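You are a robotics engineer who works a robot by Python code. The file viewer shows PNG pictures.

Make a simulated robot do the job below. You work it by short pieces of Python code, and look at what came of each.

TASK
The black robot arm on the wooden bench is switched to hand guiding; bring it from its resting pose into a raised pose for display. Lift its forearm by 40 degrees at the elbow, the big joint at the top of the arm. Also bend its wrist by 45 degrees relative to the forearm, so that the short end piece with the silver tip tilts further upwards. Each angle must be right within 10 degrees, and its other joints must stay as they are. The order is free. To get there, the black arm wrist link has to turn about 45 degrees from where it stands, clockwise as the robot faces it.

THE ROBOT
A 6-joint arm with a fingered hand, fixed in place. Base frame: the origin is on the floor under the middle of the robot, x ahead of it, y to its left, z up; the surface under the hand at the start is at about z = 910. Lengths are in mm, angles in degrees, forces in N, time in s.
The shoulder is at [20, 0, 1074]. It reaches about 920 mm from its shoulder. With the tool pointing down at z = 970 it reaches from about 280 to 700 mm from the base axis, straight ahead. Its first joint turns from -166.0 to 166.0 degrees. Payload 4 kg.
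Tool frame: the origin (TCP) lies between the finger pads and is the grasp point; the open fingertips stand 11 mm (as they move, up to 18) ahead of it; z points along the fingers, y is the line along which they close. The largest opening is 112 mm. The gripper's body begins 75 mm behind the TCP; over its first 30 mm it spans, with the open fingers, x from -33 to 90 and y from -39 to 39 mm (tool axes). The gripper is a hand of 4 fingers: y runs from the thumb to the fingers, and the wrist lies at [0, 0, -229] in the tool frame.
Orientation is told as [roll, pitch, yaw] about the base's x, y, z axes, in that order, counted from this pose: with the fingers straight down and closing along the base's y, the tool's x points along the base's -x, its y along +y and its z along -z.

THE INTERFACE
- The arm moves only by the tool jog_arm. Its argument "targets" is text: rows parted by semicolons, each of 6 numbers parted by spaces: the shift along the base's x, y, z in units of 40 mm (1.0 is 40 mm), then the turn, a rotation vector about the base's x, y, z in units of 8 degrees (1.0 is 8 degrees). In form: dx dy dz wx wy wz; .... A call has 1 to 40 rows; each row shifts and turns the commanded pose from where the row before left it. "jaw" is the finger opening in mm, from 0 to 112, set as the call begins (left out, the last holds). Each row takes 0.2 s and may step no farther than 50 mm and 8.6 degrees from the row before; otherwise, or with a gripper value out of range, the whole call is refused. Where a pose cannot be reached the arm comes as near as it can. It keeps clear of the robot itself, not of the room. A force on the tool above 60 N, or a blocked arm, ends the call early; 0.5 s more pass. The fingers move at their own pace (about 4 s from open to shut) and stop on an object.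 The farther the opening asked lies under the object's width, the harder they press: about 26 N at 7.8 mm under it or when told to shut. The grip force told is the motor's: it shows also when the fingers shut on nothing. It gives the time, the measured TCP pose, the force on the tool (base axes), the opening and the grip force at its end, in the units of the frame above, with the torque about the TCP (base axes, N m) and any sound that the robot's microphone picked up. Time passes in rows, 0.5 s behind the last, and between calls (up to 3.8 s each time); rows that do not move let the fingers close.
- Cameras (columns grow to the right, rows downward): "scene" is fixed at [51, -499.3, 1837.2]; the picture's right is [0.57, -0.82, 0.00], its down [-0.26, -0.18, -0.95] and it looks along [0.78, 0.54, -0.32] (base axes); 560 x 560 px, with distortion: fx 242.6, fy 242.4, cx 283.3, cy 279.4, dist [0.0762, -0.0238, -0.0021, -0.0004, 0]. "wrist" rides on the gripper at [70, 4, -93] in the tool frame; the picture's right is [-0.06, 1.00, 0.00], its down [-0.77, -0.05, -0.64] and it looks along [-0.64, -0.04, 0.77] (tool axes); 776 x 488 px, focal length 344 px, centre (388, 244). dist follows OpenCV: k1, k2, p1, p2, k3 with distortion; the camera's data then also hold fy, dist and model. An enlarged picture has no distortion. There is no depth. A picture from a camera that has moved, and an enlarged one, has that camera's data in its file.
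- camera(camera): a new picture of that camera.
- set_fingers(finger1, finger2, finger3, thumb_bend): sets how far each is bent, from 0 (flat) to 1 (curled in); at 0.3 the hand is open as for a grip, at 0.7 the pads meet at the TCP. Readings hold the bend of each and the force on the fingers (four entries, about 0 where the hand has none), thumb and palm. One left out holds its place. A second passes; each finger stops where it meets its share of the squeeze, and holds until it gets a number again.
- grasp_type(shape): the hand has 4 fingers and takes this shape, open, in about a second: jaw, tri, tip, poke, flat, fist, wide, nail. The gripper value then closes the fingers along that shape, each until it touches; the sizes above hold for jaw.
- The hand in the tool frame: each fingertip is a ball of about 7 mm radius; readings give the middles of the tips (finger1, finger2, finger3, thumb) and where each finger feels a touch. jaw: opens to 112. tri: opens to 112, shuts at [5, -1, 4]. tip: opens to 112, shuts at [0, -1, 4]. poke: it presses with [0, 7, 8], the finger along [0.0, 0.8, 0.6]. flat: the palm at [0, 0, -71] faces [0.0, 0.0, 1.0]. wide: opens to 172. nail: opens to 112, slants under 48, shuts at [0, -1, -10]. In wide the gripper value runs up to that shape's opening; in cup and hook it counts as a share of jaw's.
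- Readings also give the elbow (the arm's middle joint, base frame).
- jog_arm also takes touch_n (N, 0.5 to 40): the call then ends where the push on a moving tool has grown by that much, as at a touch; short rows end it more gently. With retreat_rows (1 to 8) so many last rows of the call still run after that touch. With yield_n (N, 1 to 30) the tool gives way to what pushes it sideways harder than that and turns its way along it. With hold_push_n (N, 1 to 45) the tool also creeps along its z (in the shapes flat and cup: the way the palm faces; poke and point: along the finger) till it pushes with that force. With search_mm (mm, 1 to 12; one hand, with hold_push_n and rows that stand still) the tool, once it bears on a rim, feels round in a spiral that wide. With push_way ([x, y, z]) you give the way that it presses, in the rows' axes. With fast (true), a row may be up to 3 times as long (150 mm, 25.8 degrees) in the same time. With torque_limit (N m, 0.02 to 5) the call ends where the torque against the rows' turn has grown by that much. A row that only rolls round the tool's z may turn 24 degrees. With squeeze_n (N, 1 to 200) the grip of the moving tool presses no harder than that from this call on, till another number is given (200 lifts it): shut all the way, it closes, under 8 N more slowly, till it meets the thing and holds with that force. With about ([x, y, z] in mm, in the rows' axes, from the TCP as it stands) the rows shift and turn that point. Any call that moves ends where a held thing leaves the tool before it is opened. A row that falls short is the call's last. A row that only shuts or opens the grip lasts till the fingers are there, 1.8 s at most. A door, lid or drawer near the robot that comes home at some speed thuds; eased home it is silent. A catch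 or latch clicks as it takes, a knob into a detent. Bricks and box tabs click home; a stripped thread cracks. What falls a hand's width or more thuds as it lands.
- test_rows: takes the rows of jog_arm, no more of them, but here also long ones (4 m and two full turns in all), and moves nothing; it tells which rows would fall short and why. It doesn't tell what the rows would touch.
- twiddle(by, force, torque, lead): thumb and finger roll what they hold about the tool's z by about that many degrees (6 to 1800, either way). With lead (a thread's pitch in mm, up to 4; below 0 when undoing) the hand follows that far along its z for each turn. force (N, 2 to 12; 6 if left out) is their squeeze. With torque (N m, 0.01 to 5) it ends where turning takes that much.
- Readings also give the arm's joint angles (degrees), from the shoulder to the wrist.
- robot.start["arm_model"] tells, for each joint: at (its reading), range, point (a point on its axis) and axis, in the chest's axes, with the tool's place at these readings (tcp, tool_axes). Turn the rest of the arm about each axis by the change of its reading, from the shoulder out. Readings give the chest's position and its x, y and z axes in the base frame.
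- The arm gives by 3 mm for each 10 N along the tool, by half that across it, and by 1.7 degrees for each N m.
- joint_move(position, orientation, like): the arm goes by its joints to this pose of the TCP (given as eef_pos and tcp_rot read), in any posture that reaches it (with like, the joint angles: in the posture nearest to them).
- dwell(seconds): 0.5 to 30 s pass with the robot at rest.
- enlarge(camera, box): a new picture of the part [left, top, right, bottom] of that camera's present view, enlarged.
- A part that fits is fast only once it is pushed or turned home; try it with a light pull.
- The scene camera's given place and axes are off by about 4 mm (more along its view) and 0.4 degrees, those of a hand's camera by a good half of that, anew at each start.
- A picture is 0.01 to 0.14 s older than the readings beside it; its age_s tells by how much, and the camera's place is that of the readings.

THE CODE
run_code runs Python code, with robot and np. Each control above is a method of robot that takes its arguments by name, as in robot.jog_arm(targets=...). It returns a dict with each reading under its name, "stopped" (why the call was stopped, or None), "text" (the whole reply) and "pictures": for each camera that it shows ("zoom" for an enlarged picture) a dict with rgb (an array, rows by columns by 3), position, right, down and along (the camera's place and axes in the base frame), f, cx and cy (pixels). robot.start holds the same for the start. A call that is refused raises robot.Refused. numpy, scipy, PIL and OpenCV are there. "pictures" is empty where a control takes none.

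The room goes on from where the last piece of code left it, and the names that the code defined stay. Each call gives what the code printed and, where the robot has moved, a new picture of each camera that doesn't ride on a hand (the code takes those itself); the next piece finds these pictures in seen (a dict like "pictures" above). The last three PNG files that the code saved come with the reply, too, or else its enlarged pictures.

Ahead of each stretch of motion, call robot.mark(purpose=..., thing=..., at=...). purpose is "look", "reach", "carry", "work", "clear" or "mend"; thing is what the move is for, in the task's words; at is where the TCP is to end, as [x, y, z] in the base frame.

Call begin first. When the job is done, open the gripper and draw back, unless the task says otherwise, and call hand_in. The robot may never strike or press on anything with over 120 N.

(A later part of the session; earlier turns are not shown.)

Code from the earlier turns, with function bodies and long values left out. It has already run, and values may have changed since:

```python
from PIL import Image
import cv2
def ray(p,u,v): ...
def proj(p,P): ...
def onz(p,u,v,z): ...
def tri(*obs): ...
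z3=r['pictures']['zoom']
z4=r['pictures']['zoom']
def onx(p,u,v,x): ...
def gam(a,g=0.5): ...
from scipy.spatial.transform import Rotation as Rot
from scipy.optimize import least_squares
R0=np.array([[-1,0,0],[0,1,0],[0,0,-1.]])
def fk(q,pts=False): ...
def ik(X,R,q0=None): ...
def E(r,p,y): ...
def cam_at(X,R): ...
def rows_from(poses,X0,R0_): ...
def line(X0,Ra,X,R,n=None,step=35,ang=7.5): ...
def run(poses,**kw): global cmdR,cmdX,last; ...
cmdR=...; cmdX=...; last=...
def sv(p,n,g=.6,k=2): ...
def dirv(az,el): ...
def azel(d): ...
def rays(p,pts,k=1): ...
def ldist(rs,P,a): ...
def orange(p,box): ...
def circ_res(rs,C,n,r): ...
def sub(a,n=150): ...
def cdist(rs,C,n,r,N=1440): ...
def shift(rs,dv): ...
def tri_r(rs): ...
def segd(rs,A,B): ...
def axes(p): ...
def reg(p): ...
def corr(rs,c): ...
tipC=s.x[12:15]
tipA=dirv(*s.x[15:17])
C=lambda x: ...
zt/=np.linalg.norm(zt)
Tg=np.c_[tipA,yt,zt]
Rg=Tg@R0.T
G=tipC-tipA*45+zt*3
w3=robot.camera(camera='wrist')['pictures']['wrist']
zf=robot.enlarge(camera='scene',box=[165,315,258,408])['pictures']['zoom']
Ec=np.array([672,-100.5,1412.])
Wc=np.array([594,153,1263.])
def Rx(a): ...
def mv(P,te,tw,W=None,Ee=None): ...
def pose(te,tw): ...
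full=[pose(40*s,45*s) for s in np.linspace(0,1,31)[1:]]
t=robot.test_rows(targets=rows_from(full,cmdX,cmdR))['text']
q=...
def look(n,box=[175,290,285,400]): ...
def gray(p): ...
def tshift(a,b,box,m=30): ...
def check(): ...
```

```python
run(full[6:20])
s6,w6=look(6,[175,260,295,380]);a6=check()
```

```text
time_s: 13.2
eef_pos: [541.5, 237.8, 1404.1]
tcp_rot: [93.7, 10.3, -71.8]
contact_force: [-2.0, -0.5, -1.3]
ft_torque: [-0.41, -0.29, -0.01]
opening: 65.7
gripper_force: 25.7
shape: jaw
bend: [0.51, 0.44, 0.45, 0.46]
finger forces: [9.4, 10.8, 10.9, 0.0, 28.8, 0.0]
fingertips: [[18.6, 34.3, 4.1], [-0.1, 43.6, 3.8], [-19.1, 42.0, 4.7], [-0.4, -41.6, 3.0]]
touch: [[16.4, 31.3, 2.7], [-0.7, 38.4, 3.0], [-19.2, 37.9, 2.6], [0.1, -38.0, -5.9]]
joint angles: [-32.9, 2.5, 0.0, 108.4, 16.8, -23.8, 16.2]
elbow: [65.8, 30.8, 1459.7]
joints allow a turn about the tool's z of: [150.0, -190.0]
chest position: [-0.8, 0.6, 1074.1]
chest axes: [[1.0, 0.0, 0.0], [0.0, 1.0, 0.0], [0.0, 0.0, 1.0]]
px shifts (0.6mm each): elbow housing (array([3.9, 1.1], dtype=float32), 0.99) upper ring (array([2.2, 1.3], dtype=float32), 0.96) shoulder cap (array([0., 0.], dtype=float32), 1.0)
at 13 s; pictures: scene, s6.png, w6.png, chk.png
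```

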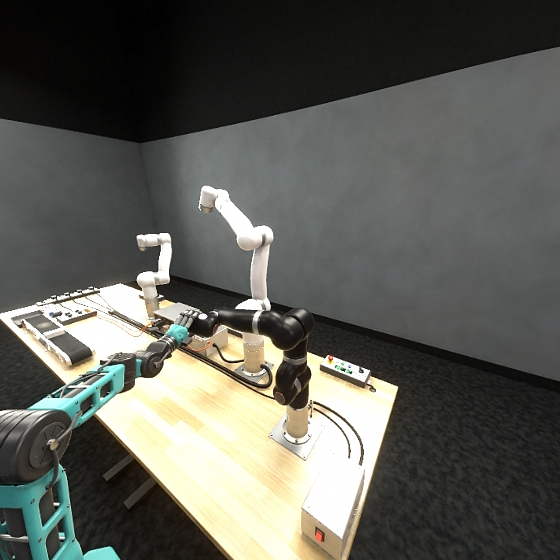

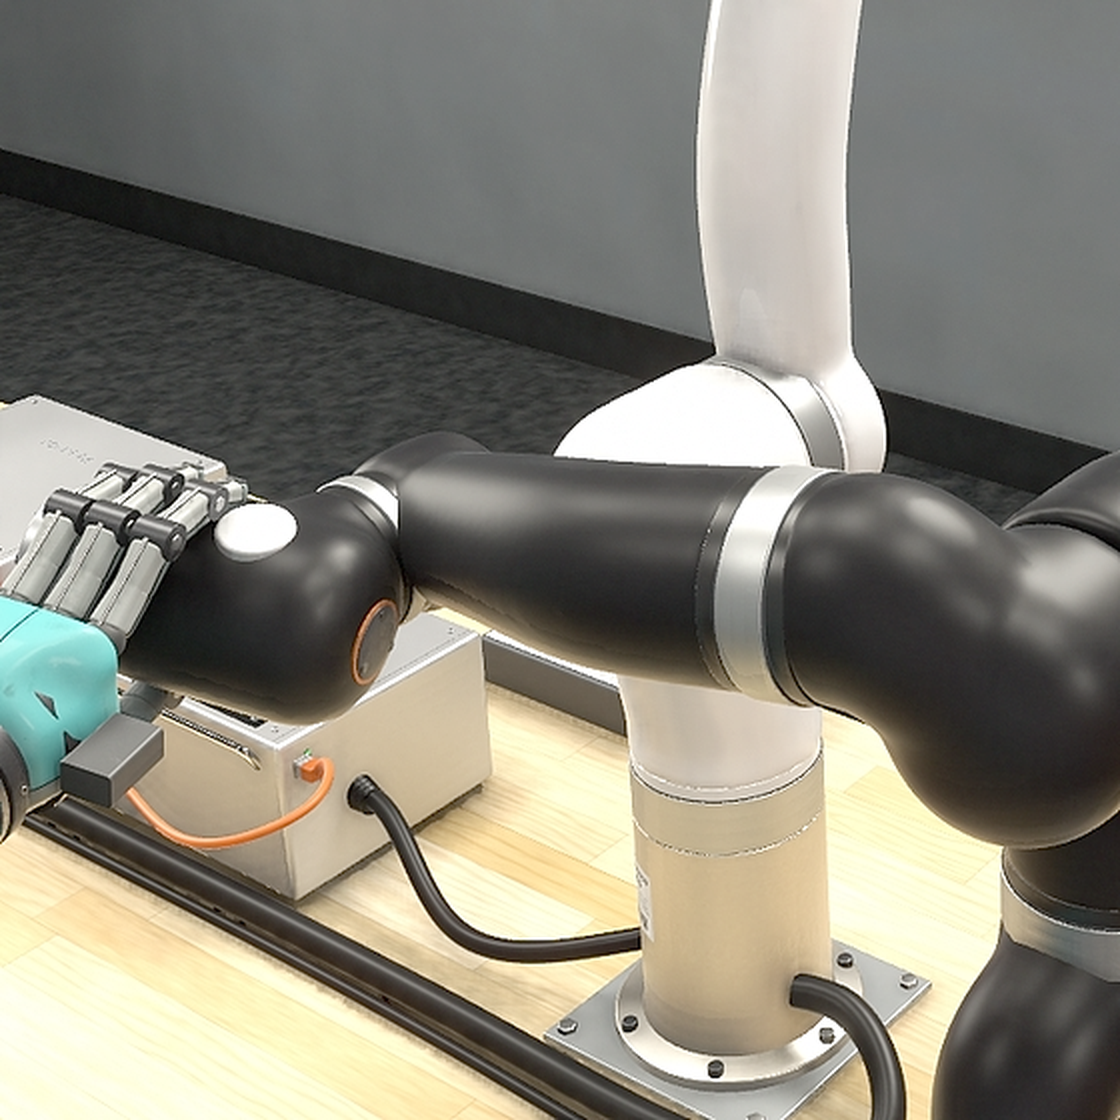

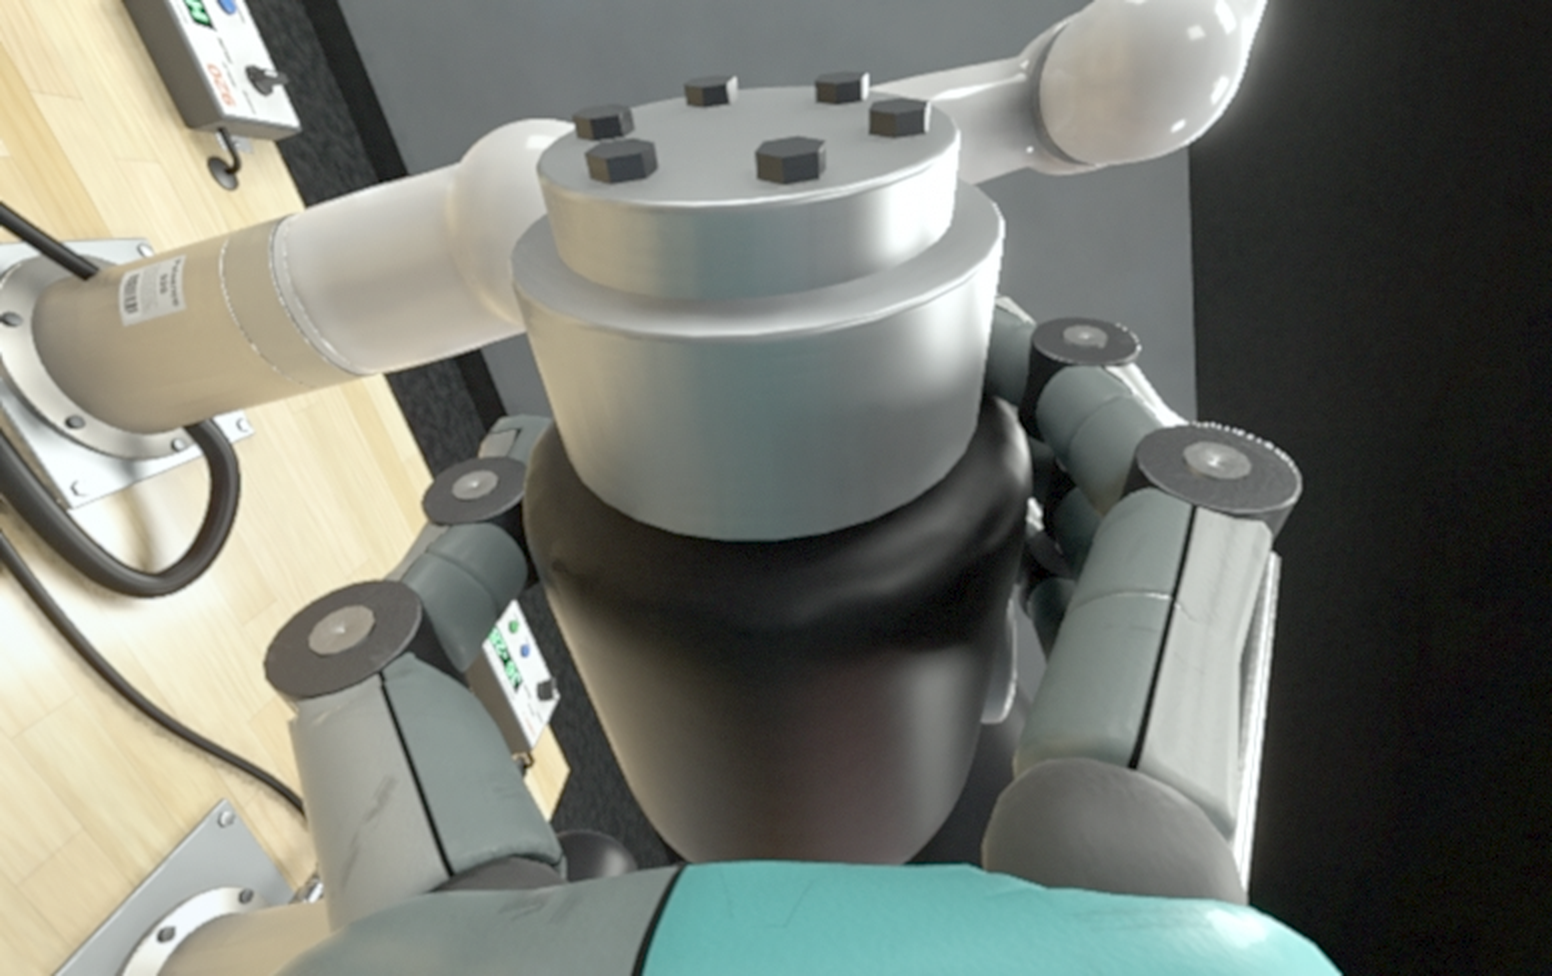

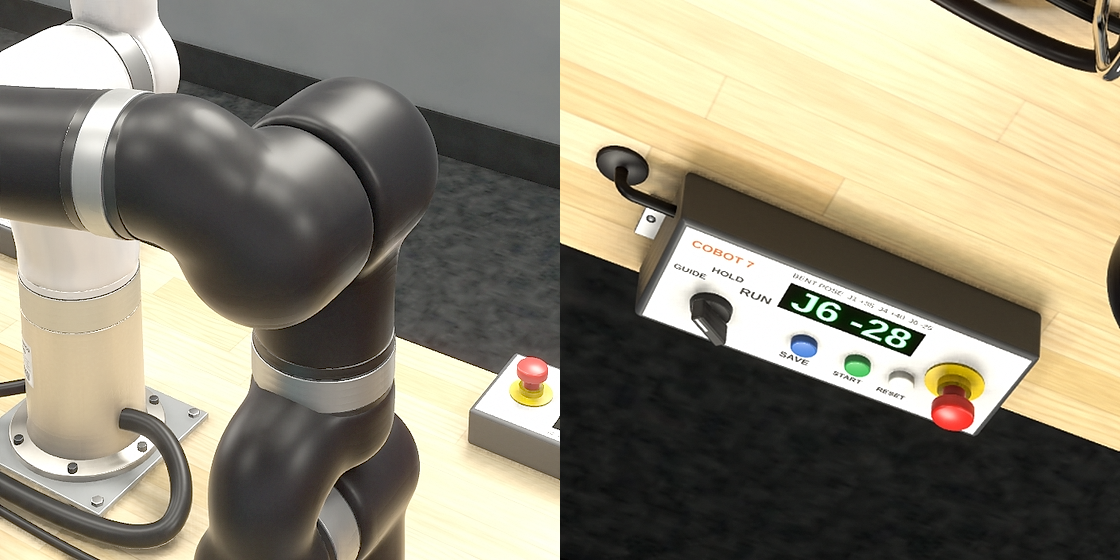

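```python
rest=[]
for k in range(1,11):
    u=k/10;te=40*(2/3+u/3);tw=30+u*16.5
    X,R=pose(te,tw);rest.append((X+np.array([0,5.0*u,0]),R))
robot.mark(purpose='work',thing='black arm forearm and wrist',at=rest[-1][0].round(1).tolist())
run(rest)
s7,w7=look(7,[165,235,305,375]);a7=check()
```

```text
time_s: 15.7
eef_pos: [542.0, 226.8, 1490.2]
tcp_rot: [104.8, 38.0, -67.4]
contact_force: [1.8, -8.0, -4.8]
ft_torque: [-0.44, -0.26, -0.11]
opening: 65.7
gripper_force: 25.8
shape: jaw
bend: [0.51, 0.44, 0.45, 0.47]
finger forces: [8.6, 12.2, 12.0, 0.0, 28.6, 0.1]
fingertips: [[18.6, 34.3, 4.1], [-0.1, 43.6, 3.8], [-19.1, 42.0, 4.7], [-0.4, -41.6, 3.0]]
touch: [[16.5, 30.6, 2.8], [-0.8, 39.5, 2.6], [-18.8, 38.4, 2.7], [0.2, -38.1, -5.7]]
joint angles: [-35.0, 2.3, 0.0, 98.1, 22.9, -21.2, 43.0]
elbow: [64.7, 29.2, 1461.6]
joints allow a turn about the tool's z of: [120.0, -210.0]
chest position: [-0.7, 0.3, 1074.1]
chest axes: [[1.0, 0.0, -0.0001], [0.0, 1.0, 0.0003], [0.0001, -0.0003, 1.0]]
px shifts (0.6mm each): elbow housing (array([3.8, 1.3], dtype=float32), 0.99) upper ring (array([2.2, 1.3], dtype=float32), 0.96) shoulder cap (array([ 0., -0.], dtype=float32), 1.0)
at 16 s; pictures: scene, s7.png, w7.png, chk.png
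```

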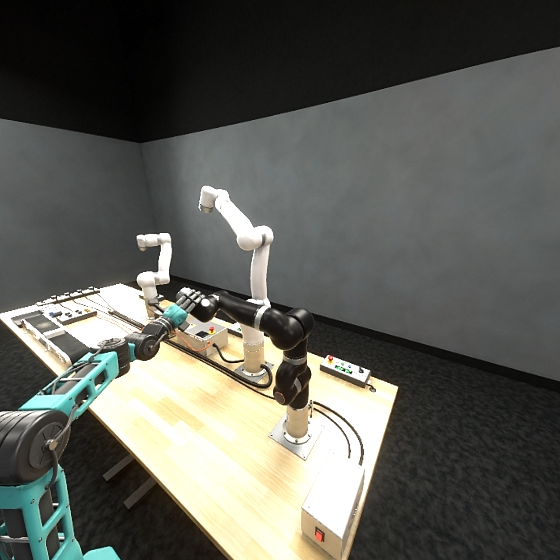

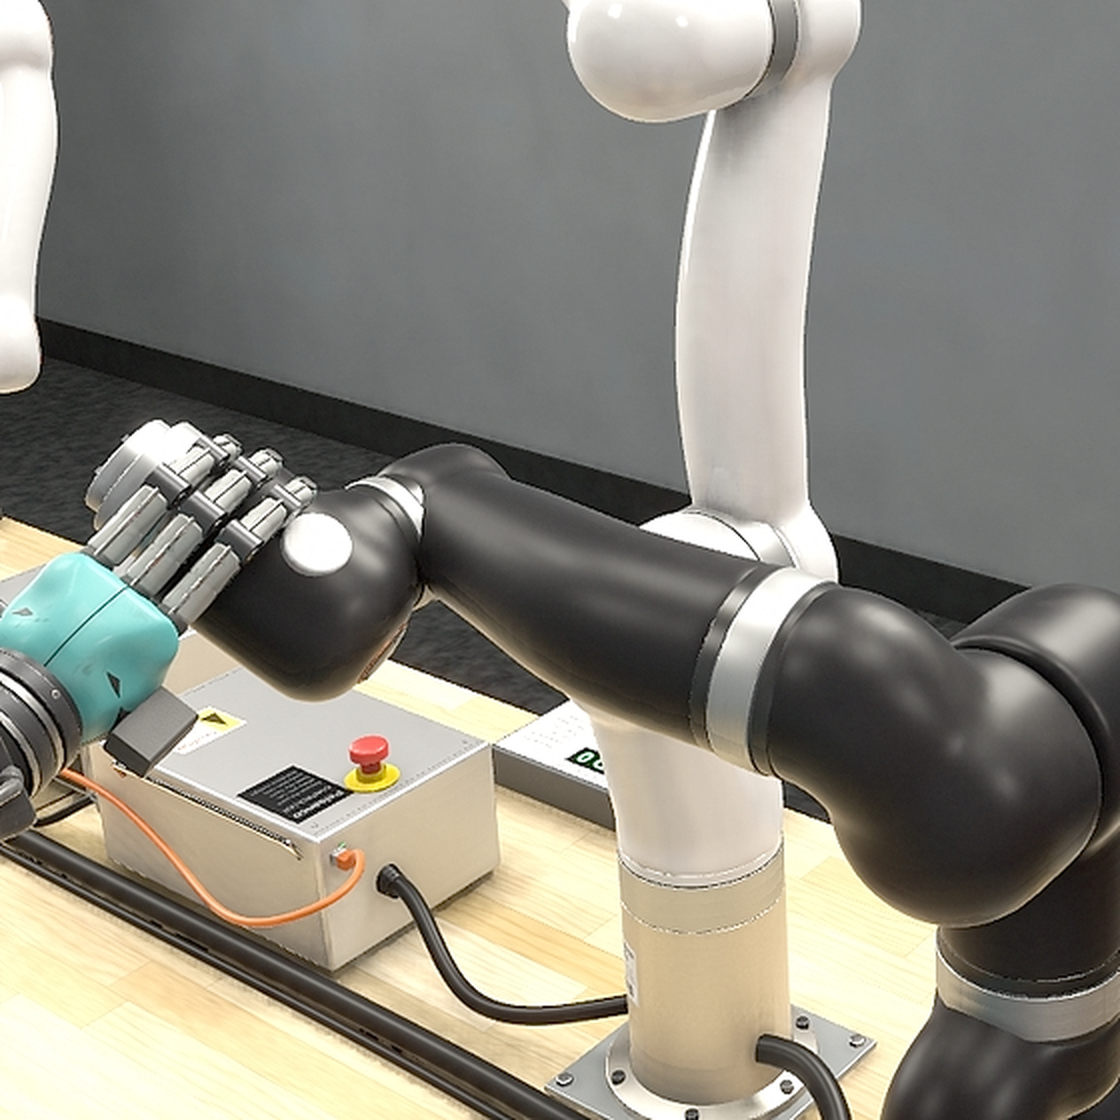

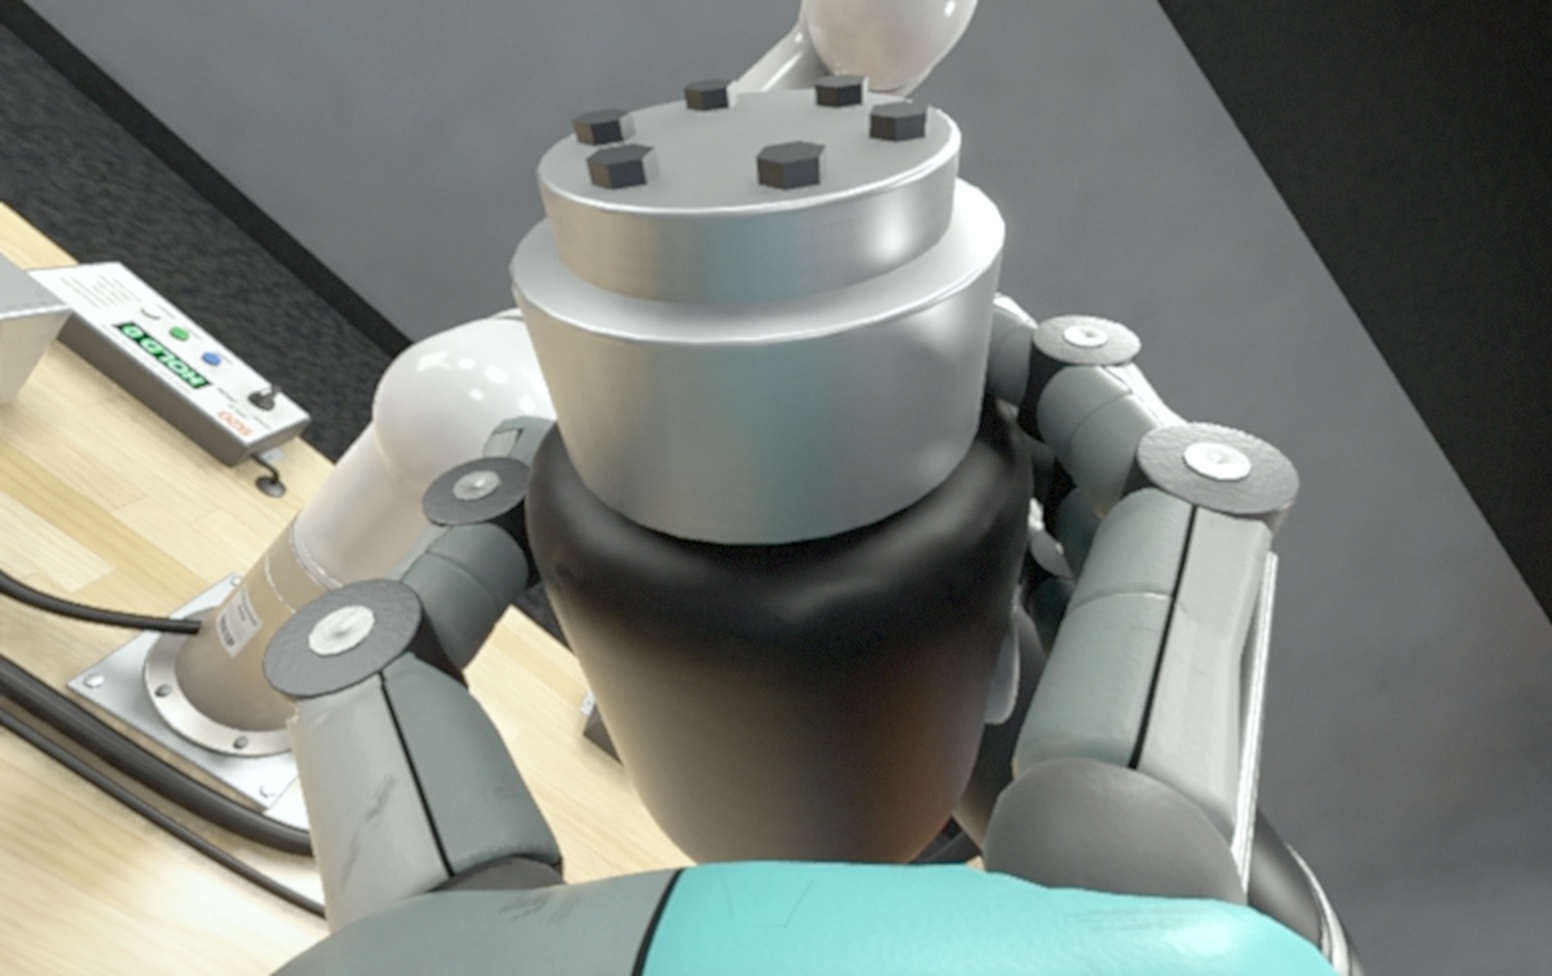

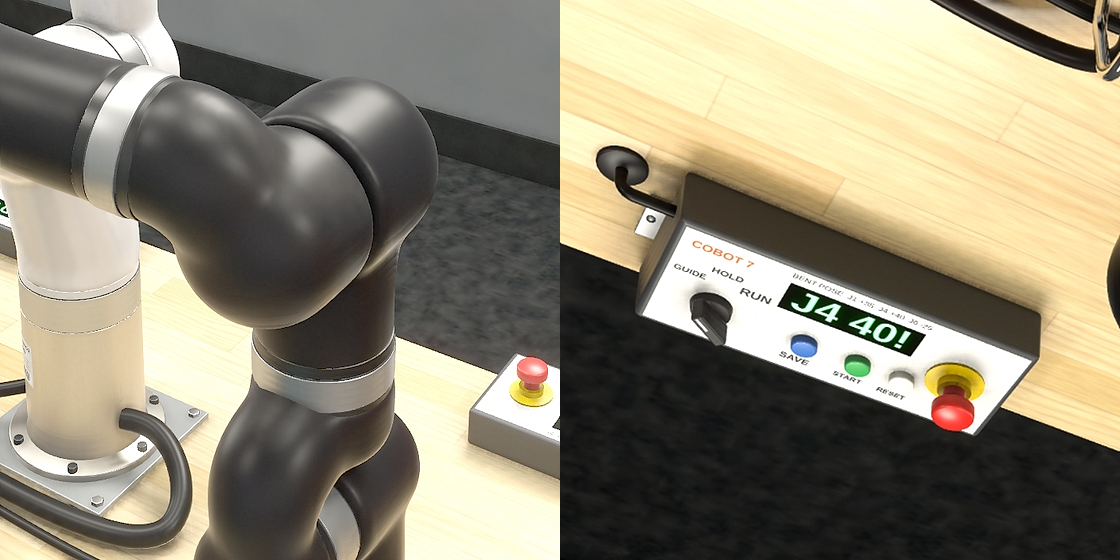

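```python
print(np.degrees(Rot.from_matrix(E(*last['tcp_rot'])@E(73.1,-42.6,-65.4).T).as_rotvec()))
zz=(cmdR@R0)[:,2];Xr=cmdX+np.array([0,-2,0]);Xb=Xr-zz*140
print(robot.test_rows(targets=rows_from(line(cmdX,cmdR,Xb,cmdR,step=24),cmdX,cmdR))['text'])
robot.mark(purpose='clear',thing='black arm end piece with the silver tip',at=Xb.round(1).tolist())
run([(cmdX,cmdR)],jaw=112)
if last['opening']>100:
    run(line(cmdX,cmdR,Xb,cmdR,step=24))
s8,w8=look(8,[165,235,305,375]);a8=check()
```

```text
[85.6 -0.1 -0.2]
every row is in reach
fingertips at the last pose, as now bent (base frame): [[405.0, 187.0, 1502.0], [411.0, 168.0, 1496.0], [417.0, 155.0, 1484.0], [410.0, 224.0, 1432.0]]
time_s: 18.2
eef_pos: [542.1, 226.5, 1490.2]
tcp_rot: [104.9, 37.5, -67.4]
contact_force: [-0.4, 0.2, -0.3]
mean force: [-0.04, -0.04, -0.07]
ft_torque: [-0.01, 0.01, -0.02]
opening: 111.2
gripper_force: 0.0
shape: jaw
bend: [0.3, 0.3, 0.3, 0.31]
finger forces: [0.1, 0.0, 0.0, 0.0, 0.0, 0.0]
fingertips: [[18.7, 62.0, 5.3], [0.4, 62.6, 4.0], [-19.4, 62.1, 4.3], [0.3, -62.2, 3.1]]
joint angles: [-34.9, 2.3, 0.0, 98.3, 22.8, -21.6, 42.6]
elbow: [64.7, 29.2, 1461.6]
joints allow a turn about the tool's z of: [120.0, -210.0]
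chest position: [-0.8, 0.6, 1074.1]
chest axes: [[1.0, 0.0, 0.0], [0.0, 1.0, 0.0], [0.0, 0.0, 1.0]]
time_s: 19.9
eef_pos: [406.0, 197.0, 1462.5]
tcp_rot: [105.2, 39.1, -66.8]
contact_force: [0.0, -1.0, -0.4]
ft_torque: [-0.02, 0.01, 0.03]
opening: 111.1
gripper_force: 0.0
shape: jaw
bend: [0.3, 0.3, 0.3, 0.31]
finger forces: [0.0, 0.1, 0.1, 0.0, 0.0, 0.0]
fingertips: [[18.9, 61.8, 4.0], [0.4, 62.6, 4.0], [-19.4, 62.1, 4.3], [-0.1, -64.0, 2.8]]
joint angles: [-54.4, -14.7, 0.0, 121.1, 44.5, -23.9, 51.7]
elbow: [-14.5, -49.8, 1459.1]
joints allow a turn about the tool's z of: [120.0, -220.0]
chest position: [-0.8, 0.6, 1074.1]
chest axes: [[1.0, 0.0, 0.0], [0.0, 1.0, 0.0], [0.0, 0.0, 1.0]]
px shifts (0.6mm each): elbow housing (array([3.7, 1.3], dtype=float32), 0.99) upper ring (array([2.2, 1.3], dtype=float32), 0.96) shoulder cap (array([ 0., -0.], dtype=float32), 1.0)
at 20 s; pictures: scene, s8.png, w8.png, chk.png
```

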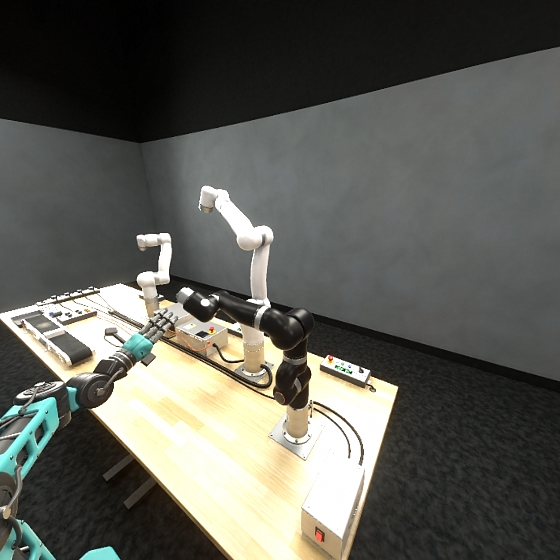

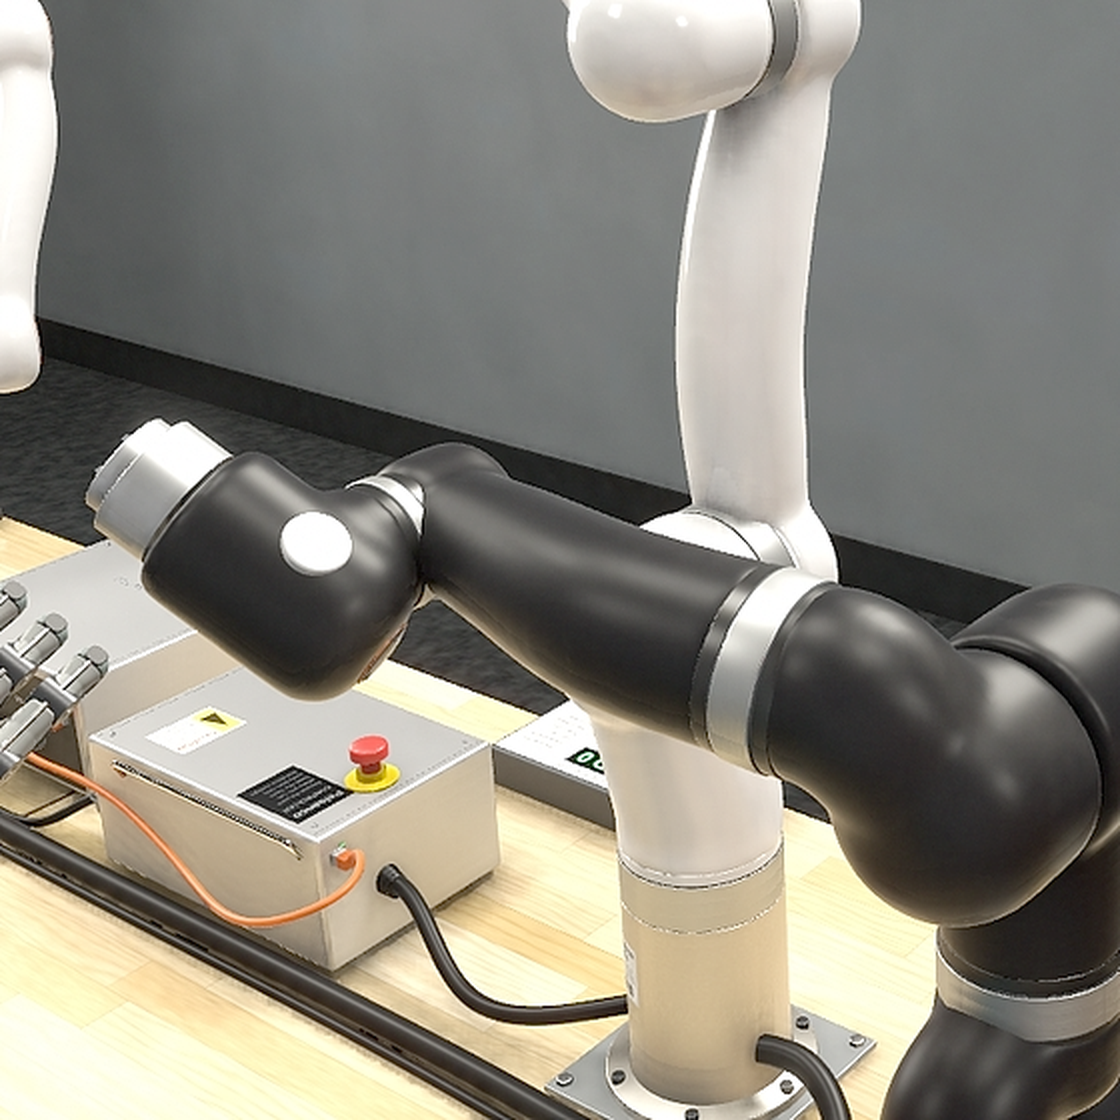

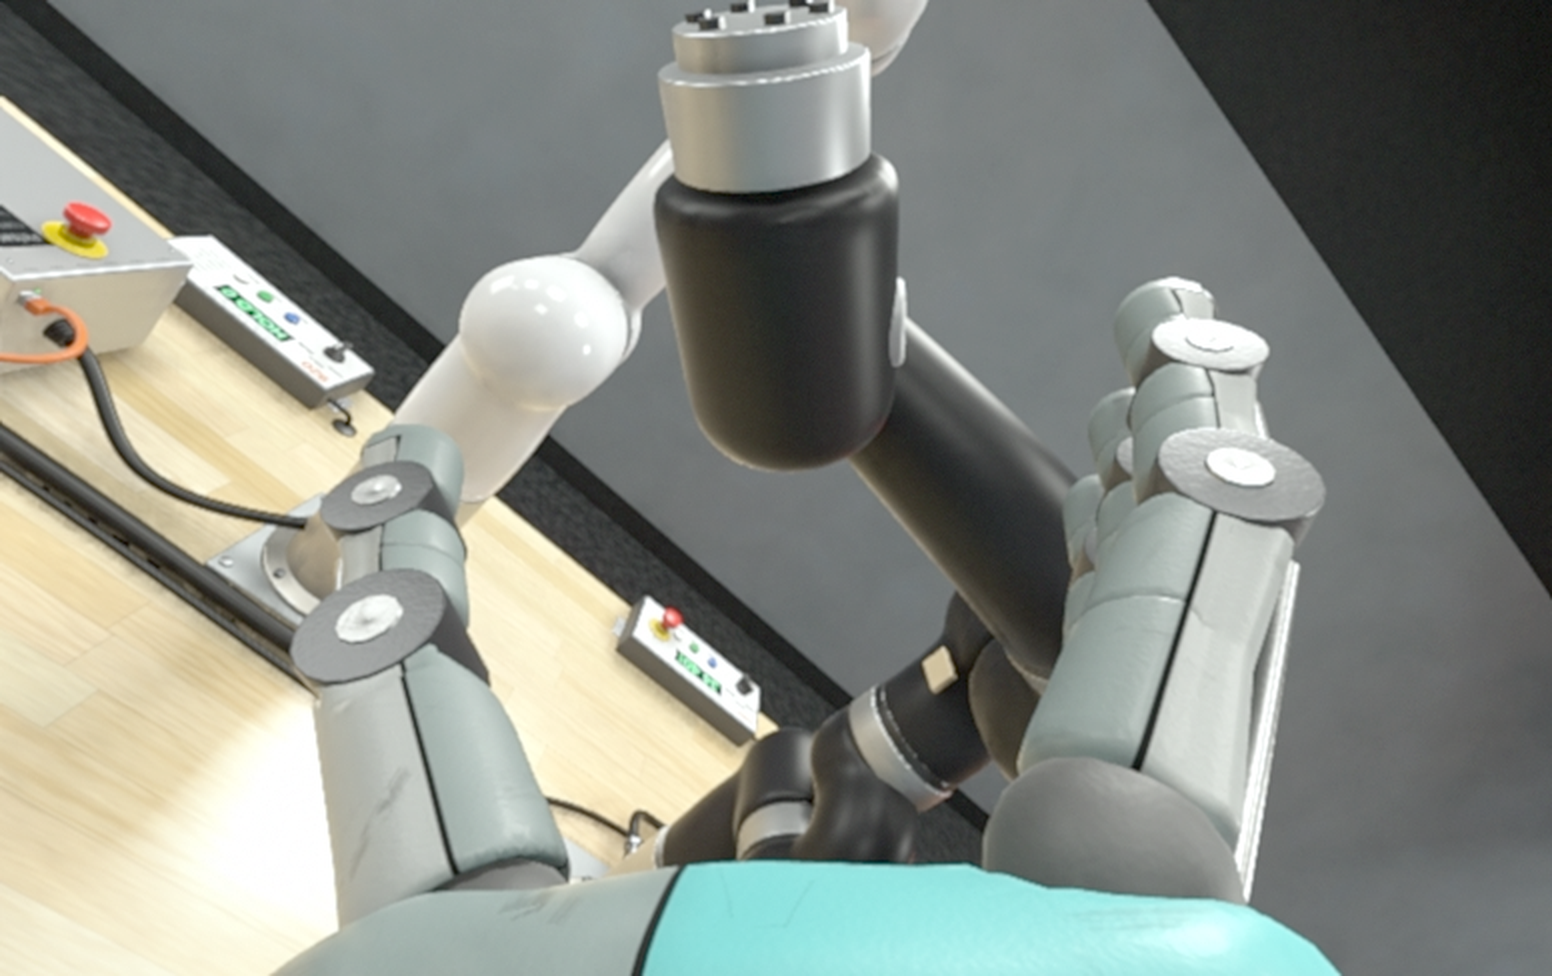

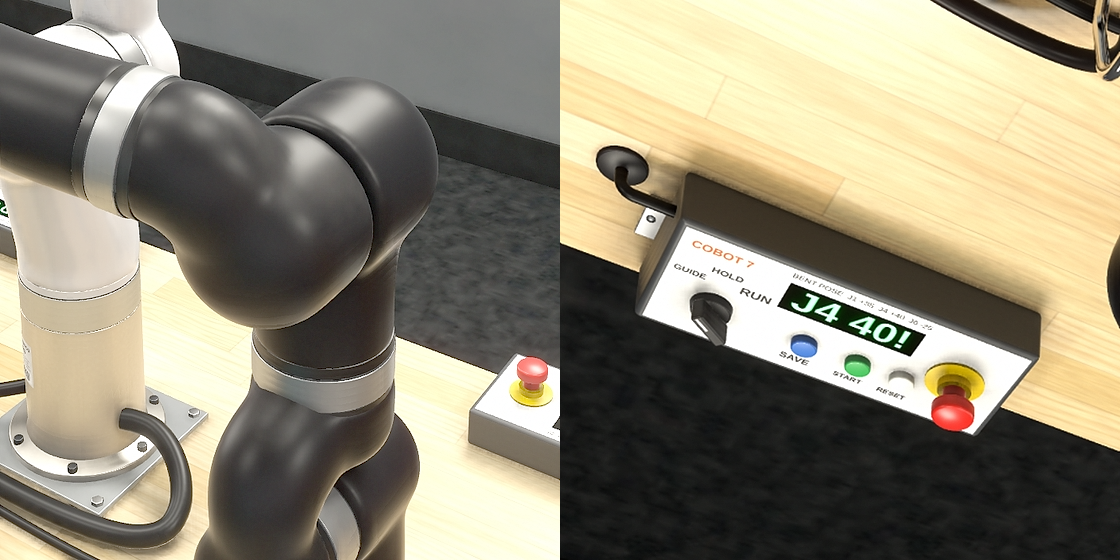

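```python
bF=C(rays(w8,[(660,250),(676,330),(690,395),(899,215),(897,265)],2)+rays(s8,[(175,603),(230,649),(275,686),(285,466),(305,483)],2))
sF=C(rays(w8,[(660,90),(672,165),(870,62),(871,145)],2)+rays(s8,[(100,531),(135,558),(196,429),(226,452)],2))
def f(v):
    P=np.array([v[0],v[1],1510]);a=dirv(v[2],v[3]);return np.r_[ldist(bF,P,a)-39.3,ldist(sF,P,a)-29.7]
s=least_squares(f,[525,250,112,38]);aF=dirv(*s.x[2:]);print(s.x,s.fun)
ang=lambda a:np.degrees(np.arctan2(a[2],a[1]))
print('total turn',ang(aF)-ang(tipA),'x comps',round(tipA[0],3),round(aF[0],3))
print('drift since release',tshift(s7,s8,[140,230,230,330]),tshift(s7,s8,[330,270,430,390]))
```

```text
[526.1 249.7 115.8  36.9] [-0.1  0.  -0.1 -0.  -0.2 -3.  -0.6  1.2  0.2 -0.8  0.3  0.7  0.3  0.7
  0.2  1.   0.1 -0.4]
total turn 84.90044332385656 x comps -0.307 -0.348
drift since release (array([-0.1, -0.2], dtype=float32), 0.96) (array([ 0., -0.], dtype=float32), 1.0)
at 20 s; pictures: none, as the robot has not moved
```

Request:
hand_in()

```text
Handed in.
```

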